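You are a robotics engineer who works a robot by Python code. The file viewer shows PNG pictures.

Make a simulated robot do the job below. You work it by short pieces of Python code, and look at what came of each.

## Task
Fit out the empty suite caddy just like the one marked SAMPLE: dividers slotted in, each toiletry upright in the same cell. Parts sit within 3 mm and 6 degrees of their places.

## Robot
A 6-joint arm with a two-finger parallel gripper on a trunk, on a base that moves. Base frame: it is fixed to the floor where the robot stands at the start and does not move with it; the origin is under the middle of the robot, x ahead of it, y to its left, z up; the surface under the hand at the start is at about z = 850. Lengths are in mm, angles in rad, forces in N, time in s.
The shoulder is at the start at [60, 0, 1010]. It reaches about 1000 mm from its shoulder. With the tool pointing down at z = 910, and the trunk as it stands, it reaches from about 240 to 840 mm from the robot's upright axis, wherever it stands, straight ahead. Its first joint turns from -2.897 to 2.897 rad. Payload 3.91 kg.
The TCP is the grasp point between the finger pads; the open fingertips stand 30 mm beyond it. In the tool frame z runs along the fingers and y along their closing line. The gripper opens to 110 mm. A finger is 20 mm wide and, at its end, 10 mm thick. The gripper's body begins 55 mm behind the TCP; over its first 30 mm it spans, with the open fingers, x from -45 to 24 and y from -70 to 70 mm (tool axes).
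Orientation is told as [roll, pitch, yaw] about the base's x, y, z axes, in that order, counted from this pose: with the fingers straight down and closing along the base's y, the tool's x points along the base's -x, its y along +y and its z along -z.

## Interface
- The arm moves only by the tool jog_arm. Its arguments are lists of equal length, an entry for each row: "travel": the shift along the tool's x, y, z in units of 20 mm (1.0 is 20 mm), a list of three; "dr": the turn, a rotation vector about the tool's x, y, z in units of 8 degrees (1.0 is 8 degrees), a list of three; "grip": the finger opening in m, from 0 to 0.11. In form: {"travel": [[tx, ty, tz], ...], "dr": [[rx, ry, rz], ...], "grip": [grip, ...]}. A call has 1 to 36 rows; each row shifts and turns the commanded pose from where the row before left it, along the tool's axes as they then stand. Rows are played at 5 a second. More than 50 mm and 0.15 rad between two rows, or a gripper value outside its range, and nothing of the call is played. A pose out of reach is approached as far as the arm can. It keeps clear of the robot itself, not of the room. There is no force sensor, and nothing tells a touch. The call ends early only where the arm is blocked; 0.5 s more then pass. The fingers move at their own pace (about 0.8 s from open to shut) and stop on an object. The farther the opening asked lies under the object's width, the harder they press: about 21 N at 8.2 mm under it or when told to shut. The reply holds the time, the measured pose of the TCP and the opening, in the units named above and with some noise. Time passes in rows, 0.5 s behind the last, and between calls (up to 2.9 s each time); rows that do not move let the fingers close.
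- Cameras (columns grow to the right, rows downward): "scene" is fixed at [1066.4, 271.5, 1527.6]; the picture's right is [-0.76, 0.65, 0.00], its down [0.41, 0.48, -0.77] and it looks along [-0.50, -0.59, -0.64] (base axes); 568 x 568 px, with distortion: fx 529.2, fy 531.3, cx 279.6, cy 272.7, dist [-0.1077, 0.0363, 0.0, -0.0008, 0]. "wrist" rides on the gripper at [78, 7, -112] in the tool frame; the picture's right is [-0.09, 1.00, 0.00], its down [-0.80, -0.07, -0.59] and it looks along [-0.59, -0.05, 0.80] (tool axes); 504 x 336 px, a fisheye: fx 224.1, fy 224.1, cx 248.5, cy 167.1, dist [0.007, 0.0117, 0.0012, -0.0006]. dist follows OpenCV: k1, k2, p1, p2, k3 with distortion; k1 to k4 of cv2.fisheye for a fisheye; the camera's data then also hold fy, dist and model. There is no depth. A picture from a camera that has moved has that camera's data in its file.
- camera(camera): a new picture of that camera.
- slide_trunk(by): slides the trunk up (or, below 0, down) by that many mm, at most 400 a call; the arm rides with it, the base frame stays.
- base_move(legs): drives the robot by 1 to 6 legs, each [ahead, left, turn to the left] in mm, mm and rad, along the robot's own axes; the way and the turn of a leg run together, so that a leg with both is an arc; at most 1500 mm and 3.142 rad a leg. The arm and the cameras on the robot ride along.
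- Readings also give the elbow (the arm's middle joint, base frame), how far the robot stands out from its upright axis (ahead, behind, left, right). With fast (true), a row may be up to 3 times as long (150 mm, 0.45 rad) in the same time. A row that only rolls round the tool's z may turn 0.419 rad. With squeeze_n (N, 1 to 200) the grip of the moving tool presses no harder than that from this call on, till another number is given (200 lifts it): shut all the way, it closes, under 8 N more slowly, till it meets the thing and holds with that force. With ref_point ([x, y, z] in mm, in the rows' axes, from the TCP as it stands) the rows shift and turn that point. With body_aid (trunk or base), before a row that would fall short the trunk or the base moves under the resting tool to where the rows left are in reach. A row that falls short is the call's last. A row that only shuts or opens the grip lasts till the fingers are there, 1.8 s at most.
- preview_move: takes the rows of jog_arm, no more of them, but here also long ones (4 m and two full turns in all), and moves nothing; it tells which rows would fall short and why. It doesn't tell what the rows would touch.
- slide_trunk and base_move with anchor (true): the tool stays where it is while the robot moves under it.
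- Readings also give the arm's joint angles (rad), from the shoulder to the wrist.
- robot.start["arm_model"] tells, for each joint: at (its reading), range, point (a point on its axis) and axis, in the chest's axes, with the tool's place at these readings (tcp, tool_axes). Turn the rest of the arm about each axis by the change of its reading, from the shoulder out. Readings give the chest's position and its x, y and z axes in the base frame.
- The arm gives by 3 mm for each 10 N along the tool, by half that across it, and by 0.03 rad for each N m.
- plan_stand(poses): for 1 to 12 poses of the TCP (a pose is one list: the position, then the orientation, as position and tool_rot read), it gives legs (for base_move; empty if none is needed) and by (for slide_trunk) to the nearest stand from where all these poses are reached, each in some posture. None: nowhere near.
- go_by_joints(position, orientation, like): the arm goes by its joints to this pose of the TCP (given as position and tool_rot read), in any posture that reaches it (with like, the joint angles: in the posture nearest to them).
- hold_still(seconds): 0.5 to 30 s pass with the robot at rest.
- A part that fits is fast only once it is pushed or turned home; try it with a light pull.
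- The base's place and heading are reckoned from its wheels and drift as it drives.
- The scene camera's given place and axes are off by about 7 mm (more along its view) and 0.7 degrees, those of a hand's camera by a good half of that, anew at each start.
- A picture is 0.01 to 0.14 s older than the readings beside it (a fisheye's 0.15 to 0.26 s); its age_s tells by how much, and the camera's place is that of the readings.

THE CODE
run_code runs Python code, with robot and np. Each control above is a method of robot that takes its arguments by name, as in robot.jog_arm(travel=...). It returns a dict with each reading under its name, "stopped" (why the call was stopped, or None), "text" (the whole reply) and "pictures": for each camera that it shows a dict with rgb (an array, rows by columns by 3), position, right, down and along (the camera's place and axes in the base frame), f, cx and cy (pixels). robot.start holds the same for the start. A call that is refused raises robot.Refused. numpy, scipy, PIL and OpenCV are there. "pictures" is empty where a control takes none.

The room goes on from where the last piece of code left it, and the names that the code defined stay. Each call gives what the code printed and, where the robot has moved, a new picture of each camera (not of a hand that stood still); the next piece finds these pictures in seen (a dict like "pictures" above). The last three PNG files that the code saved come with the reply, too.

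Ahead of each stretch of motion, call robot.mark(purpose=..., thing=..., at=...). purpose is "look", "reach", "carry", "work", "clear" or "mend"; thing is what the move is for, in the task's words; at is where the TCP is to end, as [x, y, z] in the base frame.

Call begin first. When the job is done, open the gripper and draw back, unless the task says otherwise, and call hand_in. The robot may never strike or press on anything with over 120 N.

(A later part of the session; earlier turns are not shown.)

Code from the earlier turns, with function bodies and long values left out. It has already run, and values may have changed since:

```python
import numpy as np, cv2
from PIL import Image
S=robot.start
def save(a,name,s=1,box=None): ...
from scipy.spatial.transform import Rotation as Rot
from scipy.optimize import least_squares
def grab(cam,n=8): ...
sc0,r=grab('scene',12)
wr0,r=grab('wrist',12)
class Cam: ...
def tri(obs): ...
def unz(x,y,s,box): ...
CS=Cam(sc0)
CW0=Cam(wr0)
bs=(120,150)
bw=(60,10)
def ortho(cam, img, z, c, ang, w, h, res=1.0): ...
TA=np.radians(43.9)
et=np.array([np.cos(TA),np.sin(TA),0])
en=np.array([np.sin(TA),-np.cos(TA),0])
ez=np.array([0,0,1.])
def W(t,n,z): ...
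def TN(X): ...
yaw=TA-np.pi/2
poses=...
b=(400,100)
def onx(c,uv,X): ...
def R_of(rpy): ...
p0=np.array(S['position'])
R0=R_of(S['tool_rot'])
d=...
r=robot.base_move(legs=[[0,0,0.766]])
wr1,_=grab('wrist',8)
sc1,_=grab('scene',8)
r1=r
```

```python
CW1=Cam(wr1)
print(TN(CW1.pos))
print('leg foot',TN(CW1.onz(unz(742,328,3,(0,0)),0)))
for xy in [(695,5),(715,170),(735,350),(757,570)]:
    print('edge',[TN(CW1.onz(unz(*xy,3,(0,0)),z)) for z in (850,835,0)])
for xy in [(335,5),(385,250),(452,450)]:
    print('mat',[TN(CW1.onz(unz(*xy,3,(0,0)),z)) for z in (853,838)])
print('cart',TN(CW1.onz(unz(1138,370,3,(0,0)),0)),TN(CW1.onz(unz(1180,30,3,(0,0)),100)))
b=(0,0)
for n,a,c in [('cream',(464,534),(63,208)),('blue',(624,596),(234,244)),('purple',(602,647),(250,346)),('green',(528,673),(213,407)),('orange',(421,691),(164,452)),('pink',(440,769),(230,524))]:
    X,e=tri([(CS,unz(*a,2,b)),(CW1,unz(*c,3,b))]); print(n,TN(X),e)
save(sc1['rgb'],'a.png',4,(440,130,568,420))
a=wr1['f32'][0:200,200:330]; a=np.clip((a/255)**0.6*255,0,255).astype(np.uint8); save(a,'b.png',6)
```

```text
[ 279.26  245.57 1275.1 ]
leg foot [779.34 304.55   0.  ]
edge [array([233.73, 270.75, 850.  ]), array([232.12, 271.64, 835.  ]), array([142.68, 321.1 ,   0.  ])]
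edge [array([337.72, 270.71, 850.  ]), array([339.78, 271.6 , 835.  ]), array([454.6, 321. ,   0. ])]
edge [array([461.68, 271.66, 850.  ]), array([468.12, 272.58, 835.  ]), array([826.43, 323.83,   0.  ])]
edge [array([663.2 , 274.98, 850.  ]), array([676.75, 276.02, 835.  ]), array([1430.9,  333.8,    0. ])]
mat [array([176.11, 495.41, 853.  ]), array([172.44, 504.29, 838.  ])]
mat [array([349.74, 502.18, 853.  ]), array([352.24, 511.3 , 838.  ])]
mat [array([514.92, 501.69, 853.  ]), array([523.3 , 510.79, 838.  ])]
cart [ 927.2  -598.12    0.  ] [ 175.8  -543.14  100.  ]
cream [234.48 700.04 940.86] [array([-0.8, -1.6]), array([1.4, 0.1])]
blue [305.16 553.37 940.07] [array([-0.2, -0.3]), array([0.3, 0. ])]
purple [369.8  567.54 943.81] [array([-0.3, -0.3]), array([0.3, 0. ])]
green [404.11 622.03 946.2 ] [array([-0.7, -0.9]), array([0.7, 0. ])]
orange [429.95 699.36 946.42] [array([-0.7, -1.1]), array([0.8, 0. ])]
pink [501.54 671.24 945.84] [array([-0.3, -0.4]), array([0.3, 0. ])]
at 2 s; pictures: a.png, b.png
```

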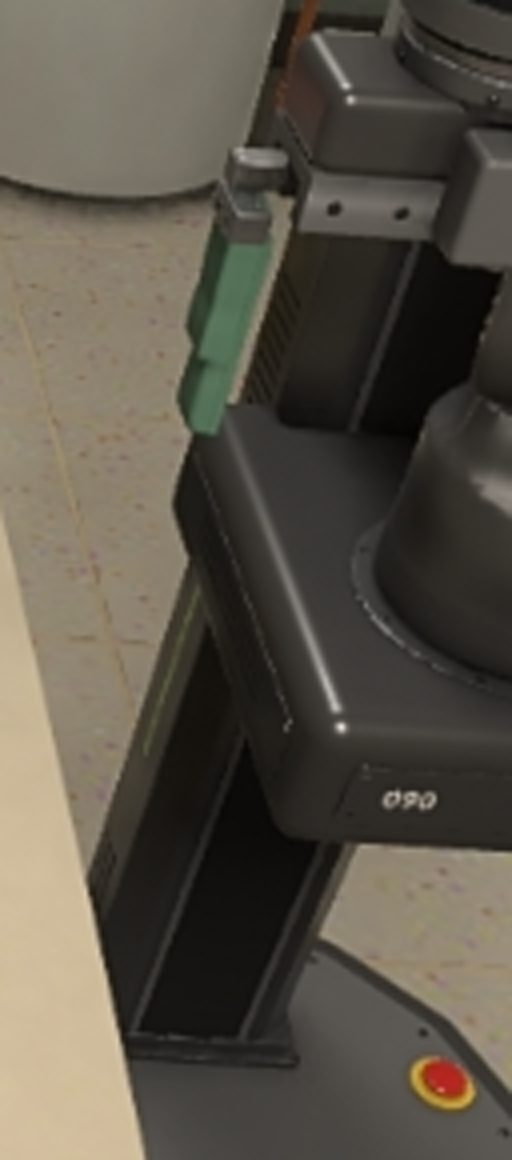

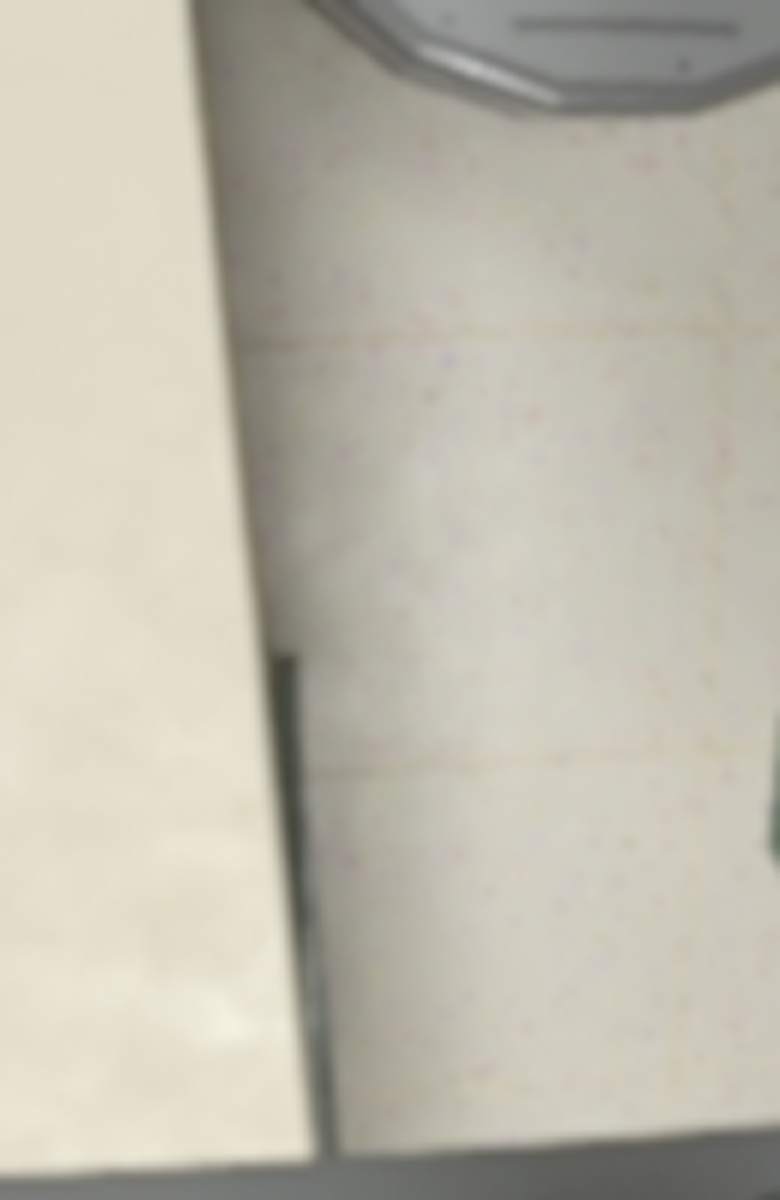

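```python
def toolR(r): return R_of(r['tool_rot'])
def draw(img,cam,segs,s=1,box=None,col=(255,0,0),N=12,out=None):
    if box is None: box=(0,0,img.shape[1],img.shape[0])
    if out is None: out=cv2.resize(img[box[1]:box[3],box[0]:box[2]],None,fx=s,fy=s,interpolation=cv2.INTER_CUBIC).copy()
    for a,b in segs:
        X=np.linspace(a,b,N); uv=(cam.proj(X)-np.array(box[:2])+.5)*s-.5
        if np.all(np.abs(uv)<1e4): cv2.polylines(out,[np.round(uv*16).astype(np.int32)],False,col,1,cv2.LINE_AA,4)
    return out
def boxsegs(c,R,h):
    V=np.array([[i,j,k] for i in(-1,1) for j in(-1,1) for k in(-1,1)])*np.array(h)@R.T+c
    return [(V[a],V[b]) for a in range(8) for b in range(a) if bin(a^b).count('1')==1]
R1=toolR(r1);p1=np.array(r1['position'])
segs=[]
for sg in(-1,1): segs+=boxsegs(p1+R1@np.array([0,sg*(54.8+5),5]),R1,(10,5,25))
c=np.array([0.8,-0.3,0]);h=0.754
for z in (200,250):
  P=[c+np.array([280*np.cos(a),280*np.sin(a),z]) for a in np.linspace(h-1,h+1,21)]
  segs+=list(zip(P[:-1],P[1:]))
segs+=[(c+np.array([150*np.cos(h),150*np.sin(h),250]),c+np.array([350*np.cos(h),350*np.sin(h),250]))]
Image.fromarray(draw(wr1['rgb'],CW1,segs,5,(110,0,410,210))).save('a.png')
print(R1.T@(CW1.pos-p1), (R1.T@CW1.R).T)
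print(R0.T@(CW0.pos-p0), (R0.T@CW0.R).T)
segs=[]
for sg in(-1,1): segs+=boxsegs(p0+R0@np.array([0,sg*(54.8+5),5]),R0,(10,5,25))
Image.fromarray(draw(sc0['rgb'],CS,segs,8,(340,50,450,170))).save('b.png')
segs=[]
for sg in(-1,1): segs+=boxsegs(p1+R1@np.array([0,sg*(54.8+5),5]),R1,(10,5,25))
Image.fromarray(draw(sc1['rgb'],CS,segs,8,(470,150,568,260))).save('c.png')
```

```text
[  78.76    7.3  -112.54] [[-0.09  1.   -0.  ]
 [-0.8  -0.07 -0.59]
 [-0.59 -0.05  0.8 ]]
[  77.68    7.39 -112.47] [[-0.09  1.    0.  ]
 [-0.8  -0.07 -0.59]
 [-0.59 -0.05  0.81]]
at 2 s; pictures: a.png, b.png, c.png
```

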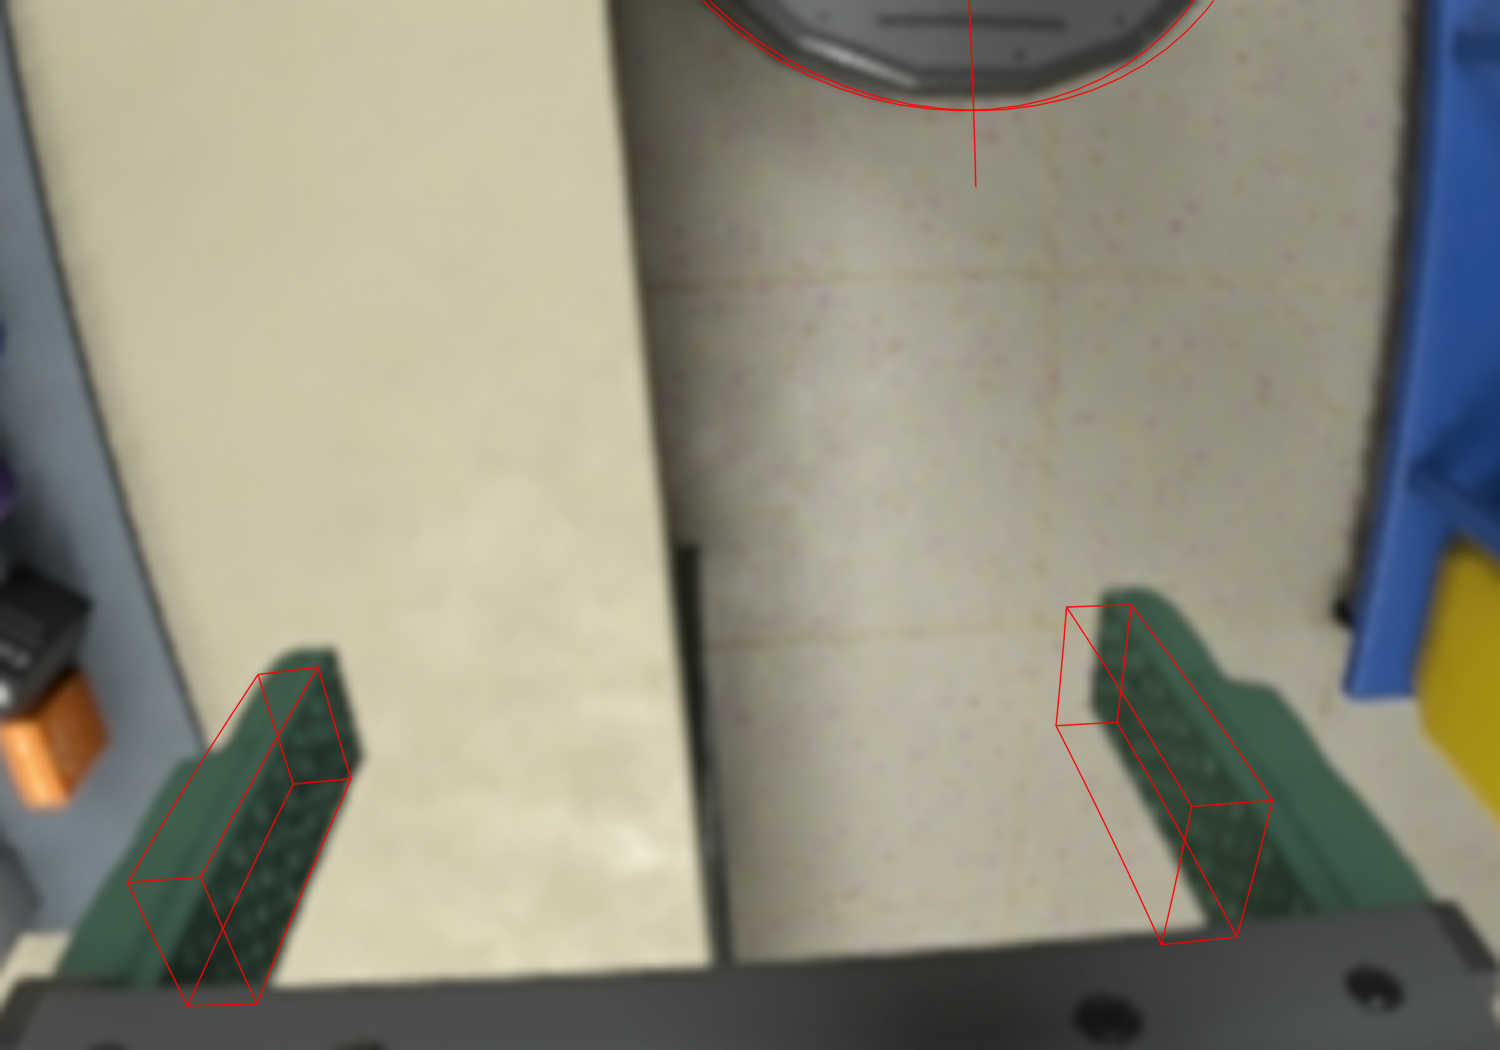

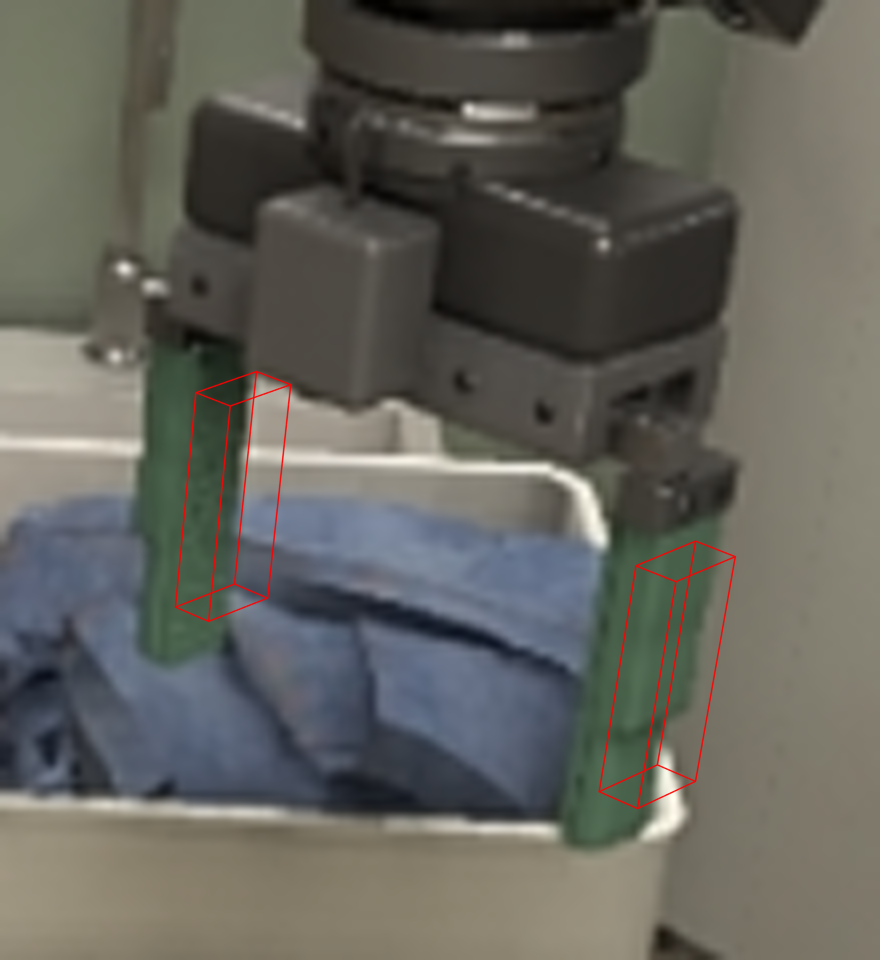

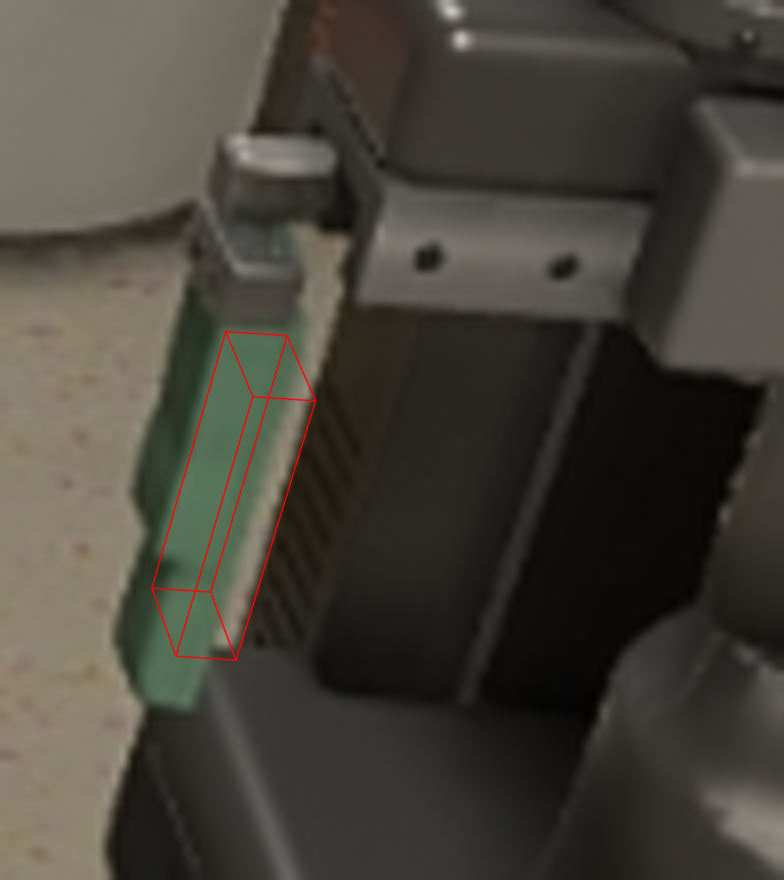

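```python
HE_R=(R0.T@CW0.R+R1.T@CW1.R)/2; U,_,Vt=np.linalg.svd(HE_R); HE_R=U@Vt
HE_p=np.array([78.2,7.35,-112.5])
def toolpose(p):
    c=Cam(p); R=c.R@HE_R.T; return c.pos-R@HE_p,R
def wcam(p,he,odo=(0,0,0)):
    tp,R=toolpose(p)
    Q=Rot.from_rotvec([0,0,odo[2]]).as_matrix(); tp=Q@tp+np.array([odo[0],odo[1],0]); R=Q@R
    return Cam(p,tp+R@(HE_p+he[:3]),R@HE_R@Rot.from_rotvec(he[3:]).as_matrix()),tp,R
def scam(x): return Cam(sc0,CS.pos+x[:3],CS.R@Rot.from_rotvec(x[3:]).as_matrix())
o=(0,0)
pts={'matc':dict(s=unz(873,230,4,bs),w0=unz(462,93,6,bw)),
'L1':dict(s=unz(825,208,4,bs),w0=unz(448,248,6,bw)),'L2':dict(s=unz(730,203,4,bs),w0=unz(368,394,6,bw)),
'S1':dict(s=unz(633,213,4,bs),w0=unz(338,550,6,bw)),'S2':dict(s=unz(539,207,4,bs),w0=unz(285,671,6,bw)),
'oc':dict(s=unz(298,80,4,bs),w0=unz(88,1005,6,bw)),
'greenbox':dict(s=unz(600,456,4,bs),w0=unz(953,978,6,bw),w1=unz(127,75,3,o)),
'brownbox':dict(s=unz(763,521,4,bs),w0=unz(1245,968,6,bw))}
for n,a,c in [('cream',(464,534),(62,208)),('blue',(624,596),(233,244)),('purple',(602,647),(249,346)),('green',(528,673),(212,407)),('orange',(421,691),(163,452)),('pink',(440,769),(229,524))]:
    pts[n]=dict(s=unz(*a,2,o),w1=unz(*c,3,o))
names=list(pts)
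X0=[]
for n in names:
    X0.append(tri([({'s':CS,'w0':CW0,'w1':CW1}[k],v) for k,v in pts[n].items()])[0])
bb=(110,0)
fing=[((10,-54.8,30),unz(335,648,5,bb)),((-10,-54.8,30),unz(365,760,5,bb)),((10,54.8,30),unz(1100,590,5,bb)),((-10,54.8,30),unz(1091,710,5,bb))]
def res(x):
    cs=scam(x[:6]); he=x[6:12]; c0,t0,Ra=wcam(wr0,he); c1,t1,Rb=wcam(wr1,he,x[12:15]); X=x[15:].reshape(-1,3)
    cams={'s':cs,'w0':c0,'w1':c1}; r=[x[:3]/6,x[3:6]/.008,he[:3]/3,he[3:]/.005,x[12:14]/2,x[14:15]/.006]
    for n,P in zip(names,X):
        for k,v in pts[n].items(): r.append((cams[k].proj(P)-v)/.4)
    for P,uv in fing: r.append((c1.proj(t1+Rb@np.array(P))-uv)/.7)
    r.append((cs.proj(t0+Ra@np.array([-10,-54.8,30]))-unz(168,666,8,(340,50)))/.7)
    r.append((cs.proj(t0+Ra@np.array([-10,64.8,30]))-unz(598,852,8,(340,50)))/.7)
    r.append((cs.proj(t1+Rb@np.array([-10,-54.8,30]))-unz(195,711,8,(470,150)))/.7)
    r.append((X[8:,2]-X[8:,2].mean())/.5); r.append((X[1:5,2]-X[1:5,2].mean())/.5)
    return np.concatenate(r)
sol=least_squares(res,np.r_[np.zeros(15),np.ravel(X0)],x_scale='jac'); x=sol.x
print(np.round(x[:15],4).tolist(),np.sqrt(np.mean(sol.fun**2)))
for n,P in zip(names,x[15:].reshape(-1,3)): print(n,TN(P))
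cs=scam(x[:6]); zm=x[17]
for uv in [(423,185),(463,360),(505,565),(165,172),(0,470)]: print('edge',TN(cs.onz(np.array(uv,float),zm-3)))
print(TN(np.array([cs.onz(unz(a,b_,6,(50,255)),zm+37) for a,b_ in [(385,92),(706,108),(443,768),(45,728)]])))
b=(400,100)
for X in (180,190,200): print(X,[onx(cs,unz(a,b_,3,b),X) for a,b_ in [(222,505),(200,590),(415,682),(490,760)]])
xBA0=x.copy()
```

```text
[-2.2025, 1.3581, 2.6576, 0.0065, 0.0071, -0.0034, -2.7871, -4.7807, 2.3009, -0.0039, 0.002, 0.0024, -1.1873, 0.3261, 0.002] 0.5923407047228992
matc [-128.85  496.87  857.72]
L1 [-94.01 527.56 891.93]
L2 [-94.51 582.3  891.85]
S1 [-79.7  636.69 891.63]
S2 [-79.5  691.26 891.8 ]
oc [-89.37 827.85 960.27]
greenbox [174.93 627.82 913.46]
brownbox [236.05 549.05 931.36]
cream [239.39 687.5  953.28]
blue [307.69 543.73 953.38]
purple [369.7  558.7  954.02]
green [403.01 612.87 954.28]
orange [428.68 689.47 953.99]
pink [499.02 662.32 953.7 ]
edge [-266.82  277.18  854.72]
edge [330.94 278.9  854.72]
edge [672.12 280.39 854.72]
edge [-263.21  955.76  854.72]
edge [609.37 967.95 854.72]
[[200.48 928.11 894.72]
 [197.92 822.44 894.72]
 [465.23 822.21 894.72]
 [464.62 930.42 894.72]]
180 [array([ 180.  , -110.99,  840.65]), array([ 180.  , -108.32,  762.12]), array([180.  ,  57.79, 791.27]), array([180. , 122.2, 766.8])]
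190 [array([ 190.  , -106.65,  848.45]), array([ 190. , -104. ,  770.8]), array([190.  ,  60.22, 799.62]), array([190.  , 123.9 , 775.43])]
200 [array([ 200.  , -102.31,  856.25]), array([200.  , -99.69, 779.49]), array([200.  ,  62.65, 807.98]), array([200.  , 125.61, 784.06])]
at 2 s; pictures: none, as the robot has not moved
```

```python
def Ryaw(y): return Rot.from_rotvec([0,0,y]).as_matrix()@np.diag([-1.,1,-1])
def yaw_of(R): return np.arctan2(-R[1,0],-R[0,0])
CMD={'p':toolpose(wr1)[0],'R':toolpose(wr1)[1],'g':0.11}
print(CMD, r1['position'])
def rows_to(poses):
    p,R=CMD['p'].copy(),CMD['R'].copy(); T=[];D=[];G=[]
    for q,Q,g in poses:
        T.append((R.T@(q-p)/20).tolist()); D.append((Rot.from_matrix(R.T@Q).as_rotvec()/np.radians(8)).tolist()); G.append(float(np.clip(g,0,.11)))
        p,R=q,Q
    return T,D,G
def path(wps,R1=None,g=None,vmax=44,acc=16,blend=40,rot_span=(0,1),g_span=(0,1),vend=None,yaw_turn=None):
    """smooth rows from the commanded pose through wps; corners rounded; rotation and grip blended on the way"""
    P=[CMD['p']]+[np.array(w,float) for w in wps]
    pts=[P[0]]
    for i in range(1,len(P)-1):
        a=P[i-1]-P[i]; b=P[i+1]-P[i]; la,lb=np.linalg.norm(a),np.linalg.norm(b)
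        bl=blend[i-1] if np.ndim(blend) else blend
        ra=min(bl,la*(0.999 if i==1 else .5)); rb=min(bl,lb*(0.999 if i==len(P)-2 else .5))
        A=P[i]+a/la*ra; B=P[i]+b/lb*rb
        for s in np.linspace(0,1,15): pts.append((1-s)**2*A+2*s*(1-s)*P[i]+s*s*B)
    pts.append(P[-1]); pts=np.array(pts)
    L=np.r_[0,np.cumsum(np.linalg.norm(np.diff(pts,axis=0),axis=1))]; Lt=max(L[-1],1e-6)
    Ra=CMD['R']; Rb=Ra if R1 is None else R1
    ya,yb=yaw_of(Ra),yaw_of(Rb); dy=(yb-ya+np.pi)%(2*np.pi)-np.pi
    if yaw_turn is not None: dy+=2*np.pi*np.round((yaw_turn-dy)/(2*np.pi))
    ta=Rot.from_matrix(Ryaw(ya).T@Ra).as_rotvec(); tb=Rot.from_matrix(Ryaw(yb).T@Rb).as_rotvec()
    g0=CMD['g']; g1=g0 if g is None else g
    def sm(u,sp): 
        u=np.clip((u-sp[0])/(sp[1]-sp[0]),0,1); return .5*u+.5*u*u*(3-2*u)
    def at(u):
        w=sm(u,rot_span)
        return (np.array([np.interp(u*Lt,L,pts[:,k]) for k in range(3)]),Ryaw(ya+w*dy)@Rot.from_rotvec(ta+(tb-ta)*w).as_matrix(),g0+(g1-g0)*sm(u,g_span))
    u=np.linspace(0,1,801); ds=Lt/800
    v=np.full(801,float(vmax))
    dw=np.abs(np.gradient(sm(u,rot_span),ds))*np.hypot(dy,np.linalg.norm(tb-ta))
    v=np.minimum(v,0.138/np.maximum(dw,1e-9))
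    v[0]=v[-1]=0
    for i in range(1,801): v[i]=min(v[i],np.sqrt(v[i-1]**2+2*acc*ds))
    for i in range(799,-1,-1): v[i]=min(v[i],np.sqrt(v[i+1]**2+2*acc*ds))
    tt=np.r_[0,np.cumsum(2*ds/(v[1:]+v[:-1]))]; N=max(1,int(np.ceil(tt[-1])))
    out=[at(np.interp(k*tt[-1]/N,tt,u)) for k in range(1,N+1)]
    # the grip changes in steps of at least 3.5 mm
    last=g0; res=[]
    for q,Q,gg in out:
        if abs(gg-g1)<0.0035 and abs(gg-g0)>1e-9: last=g1
        elif abs(gg-last)>=0.0035: last=gg
        res.append((q,Q,last))
    res[-1]=(res[-1][0],res[-1][1],g1)
    return res
LOG=[]
def play(poses,preview=False,**kw):
    T,D,G=rows_to(poses)
    if preview: 
        r=robot.preview_move(travel=T,dr=D,grip=G); print(len(T),'rows',r['text']); return r
    r=robot.jog_arm(travel=T,dr=D,grip=G,**kw)
    CMD['p'],CMD['R'],CMD['g']=poses[-1]
    LOG.append((dict(CMD),{k:v for k,v in r.items() if k!='pictures'}))
    if r['stopped']: print('STOPPED',r['stopped'],r['text'])
    e=np.array(r['position'])-CMD['p']; er=Rot.from_matrix(toolR(r)@CMD['R'].T).as_rotvec()
    print('t',r['t'],'rows',len(T),'tnz',TN(np.array(r['position'])),'err',TN(e),'rot err mrad',TN(er*1000),'grip',r['gripper_width'],'trunk',r['trunk travel left (down, up)'],'q',r['joint angles'])
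    return r
ps=path([W(10,582,1030)],Ryaw(TA),g=0.03)
play(ps,preview=True)
robot.mark(purpose="reach",thing="first long divider",at=list(W(28,582,907)))
r=play(ps)
wr2,_=grab('wrist',8); sc2,_=grab('scene',8); r2=r
print(toolpose(wr2)[0]-CMD['p'],Rot.from_matrix(toolpose(wr2)[1]@CMD['R'].T).as_rotvec()*1000)
save(wr2['rgb'],'a.png',3)
```

```text
{'p': array([ 433.44,   64.84, 1162.53]), 'R': array([[-0.73, -0.68, -0.  ],
       [-0.68,  0.73, -0.  ],
       [ 0.  ,  0.  , -1.  ]]), 'g': 0.11} [433.7, 65.2, 1162.4]
15 rows every row is in reach
t 6.4 rows 15 tnz [  11.13  579.58 1029.2 ] err [ 1.13 -2.42 -0.8 ] rot err mrad [ 1.   0.  -2.2] grip 30.3 trunk [-425.0, 115.0] q [1.531, 0.698, 0.0, 1.119, 0.0, 1.323, -1.541]
[-1.27  2.04 -0.47] [ 1.49  0.65 -4.64]
at 6 s; pictures: scene, wrist, a.png
```

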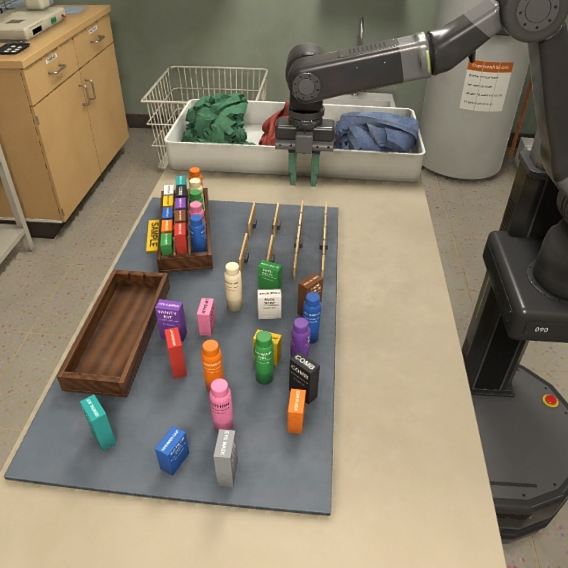

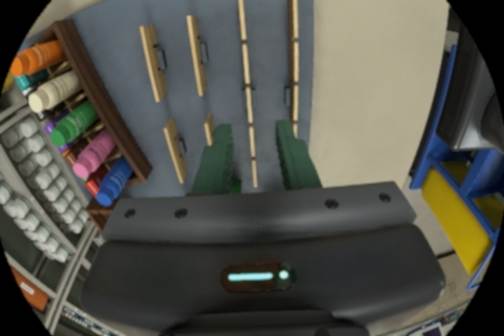

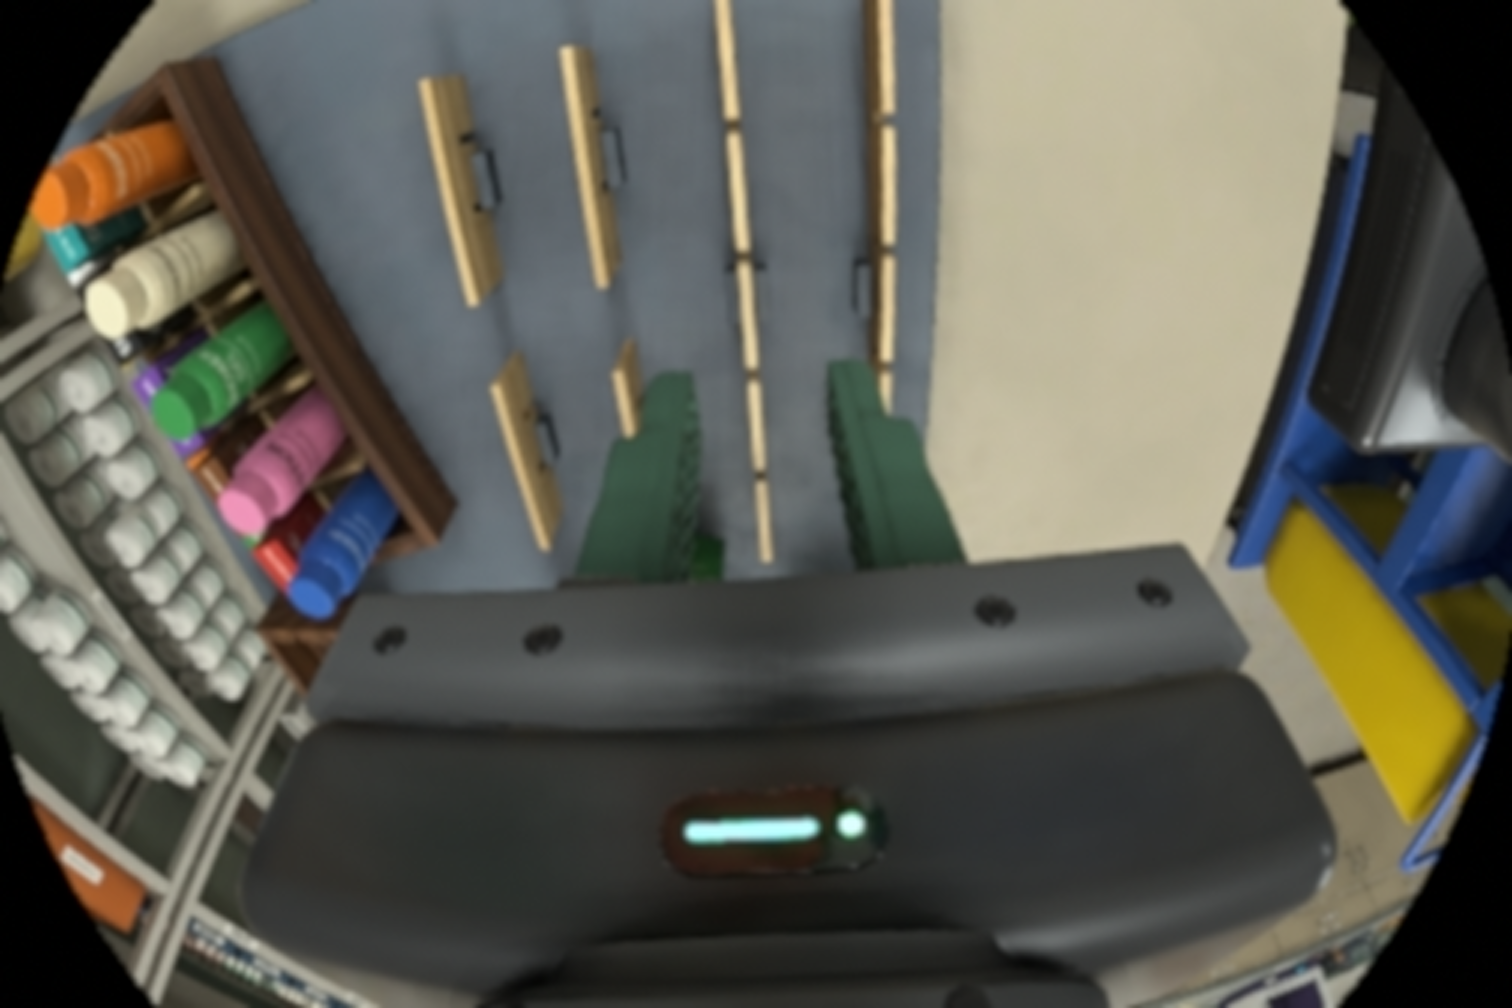

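```python
robot.mark(purpose="reach",thing="working stand for the dividers and the empty caddy",at=list(W(10,582,1030)))
r=robot.slide_trunk(by=110,anchor=True); print(r['text'])
d=W(270,150,0)[:2]-np.array(r['chest position'][:2]); h=0.754
leg=[float(d@[np.cos(h),np.sin(h)]),float(d@[-np.sin(h),np.cos(h)]),0.008]; print(leg)
wr3,_=grab('wrist',8); sc3,_=grab('scene',8); r3=r
if not r['stopped']:
    r=robot.base_move(legs=[leg],anchor=True); print(r['text'])
    print(TN(np.array(r['chest position'])),TN(np.array(r['position'])))
    wr4,_=grab('wrist',8); sc4,_=grab('scene',8); r4=r
    save(wr4['rgb'],'a.png',3); save(sc4['rgb'],'b.png',2)
```

```text
t: 8.7
position: [410.2, -409.8, 1029.1]
tool_rot: [0.001, 0.0, 0.764]
gripper_width: 30.3
joint angles: [1.531, 0.82, 0.0, 1.237, 0.0, 1.082, -1.539]
elbow: [243.7, -157.1, 1447.4]
trunk travel left (down, up): [-535.0, 5.0]
robot x, y, heading: [-0.8, -2.9, 0.752]
stands out: [280.0, 280.0, 280.0, 636.0]
chest position: [1.0, -0.6, 1118.1]
chest axes: [[0.7299, 0.6835, 0.0005], [-0.6835, 0.7299, 0.0021], [0.0011, -0.0019, 1.0]]
[271.4915737772781, -145.57310950654852, 0.008]
t: 15.3
position: [410.5, -404.7, 1029.2]
tool_rot: [0.0, -0.002, 0.772]
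gripper_width: 30.3
joint angles: [2.08, 0.74, 0.0, 1.393, 0.0, 1.007, -2.091]
elbow: [404.4, -121.5, 1469.6]
trunk travel left (down, up): [-533.0, 7.0]
robot x, y, heading: [300.4, 84.2, 0.762]
stands out: [280.0, 361.0, 280.0, 521.0]
chest position: [297.8, 83.9, 1117.8]
chest axes: [[0.7233, 0.6906, 0.0016], [-0.6906, 0.7233, 0.0009], [-0.0005, -0.0018, 1.0]]
[ 272.76  146.04 1117.8 ] [  15.17  576.25 1029.2 ]
at 15 s; pictures: scene, wrist, a.png, b.png
```

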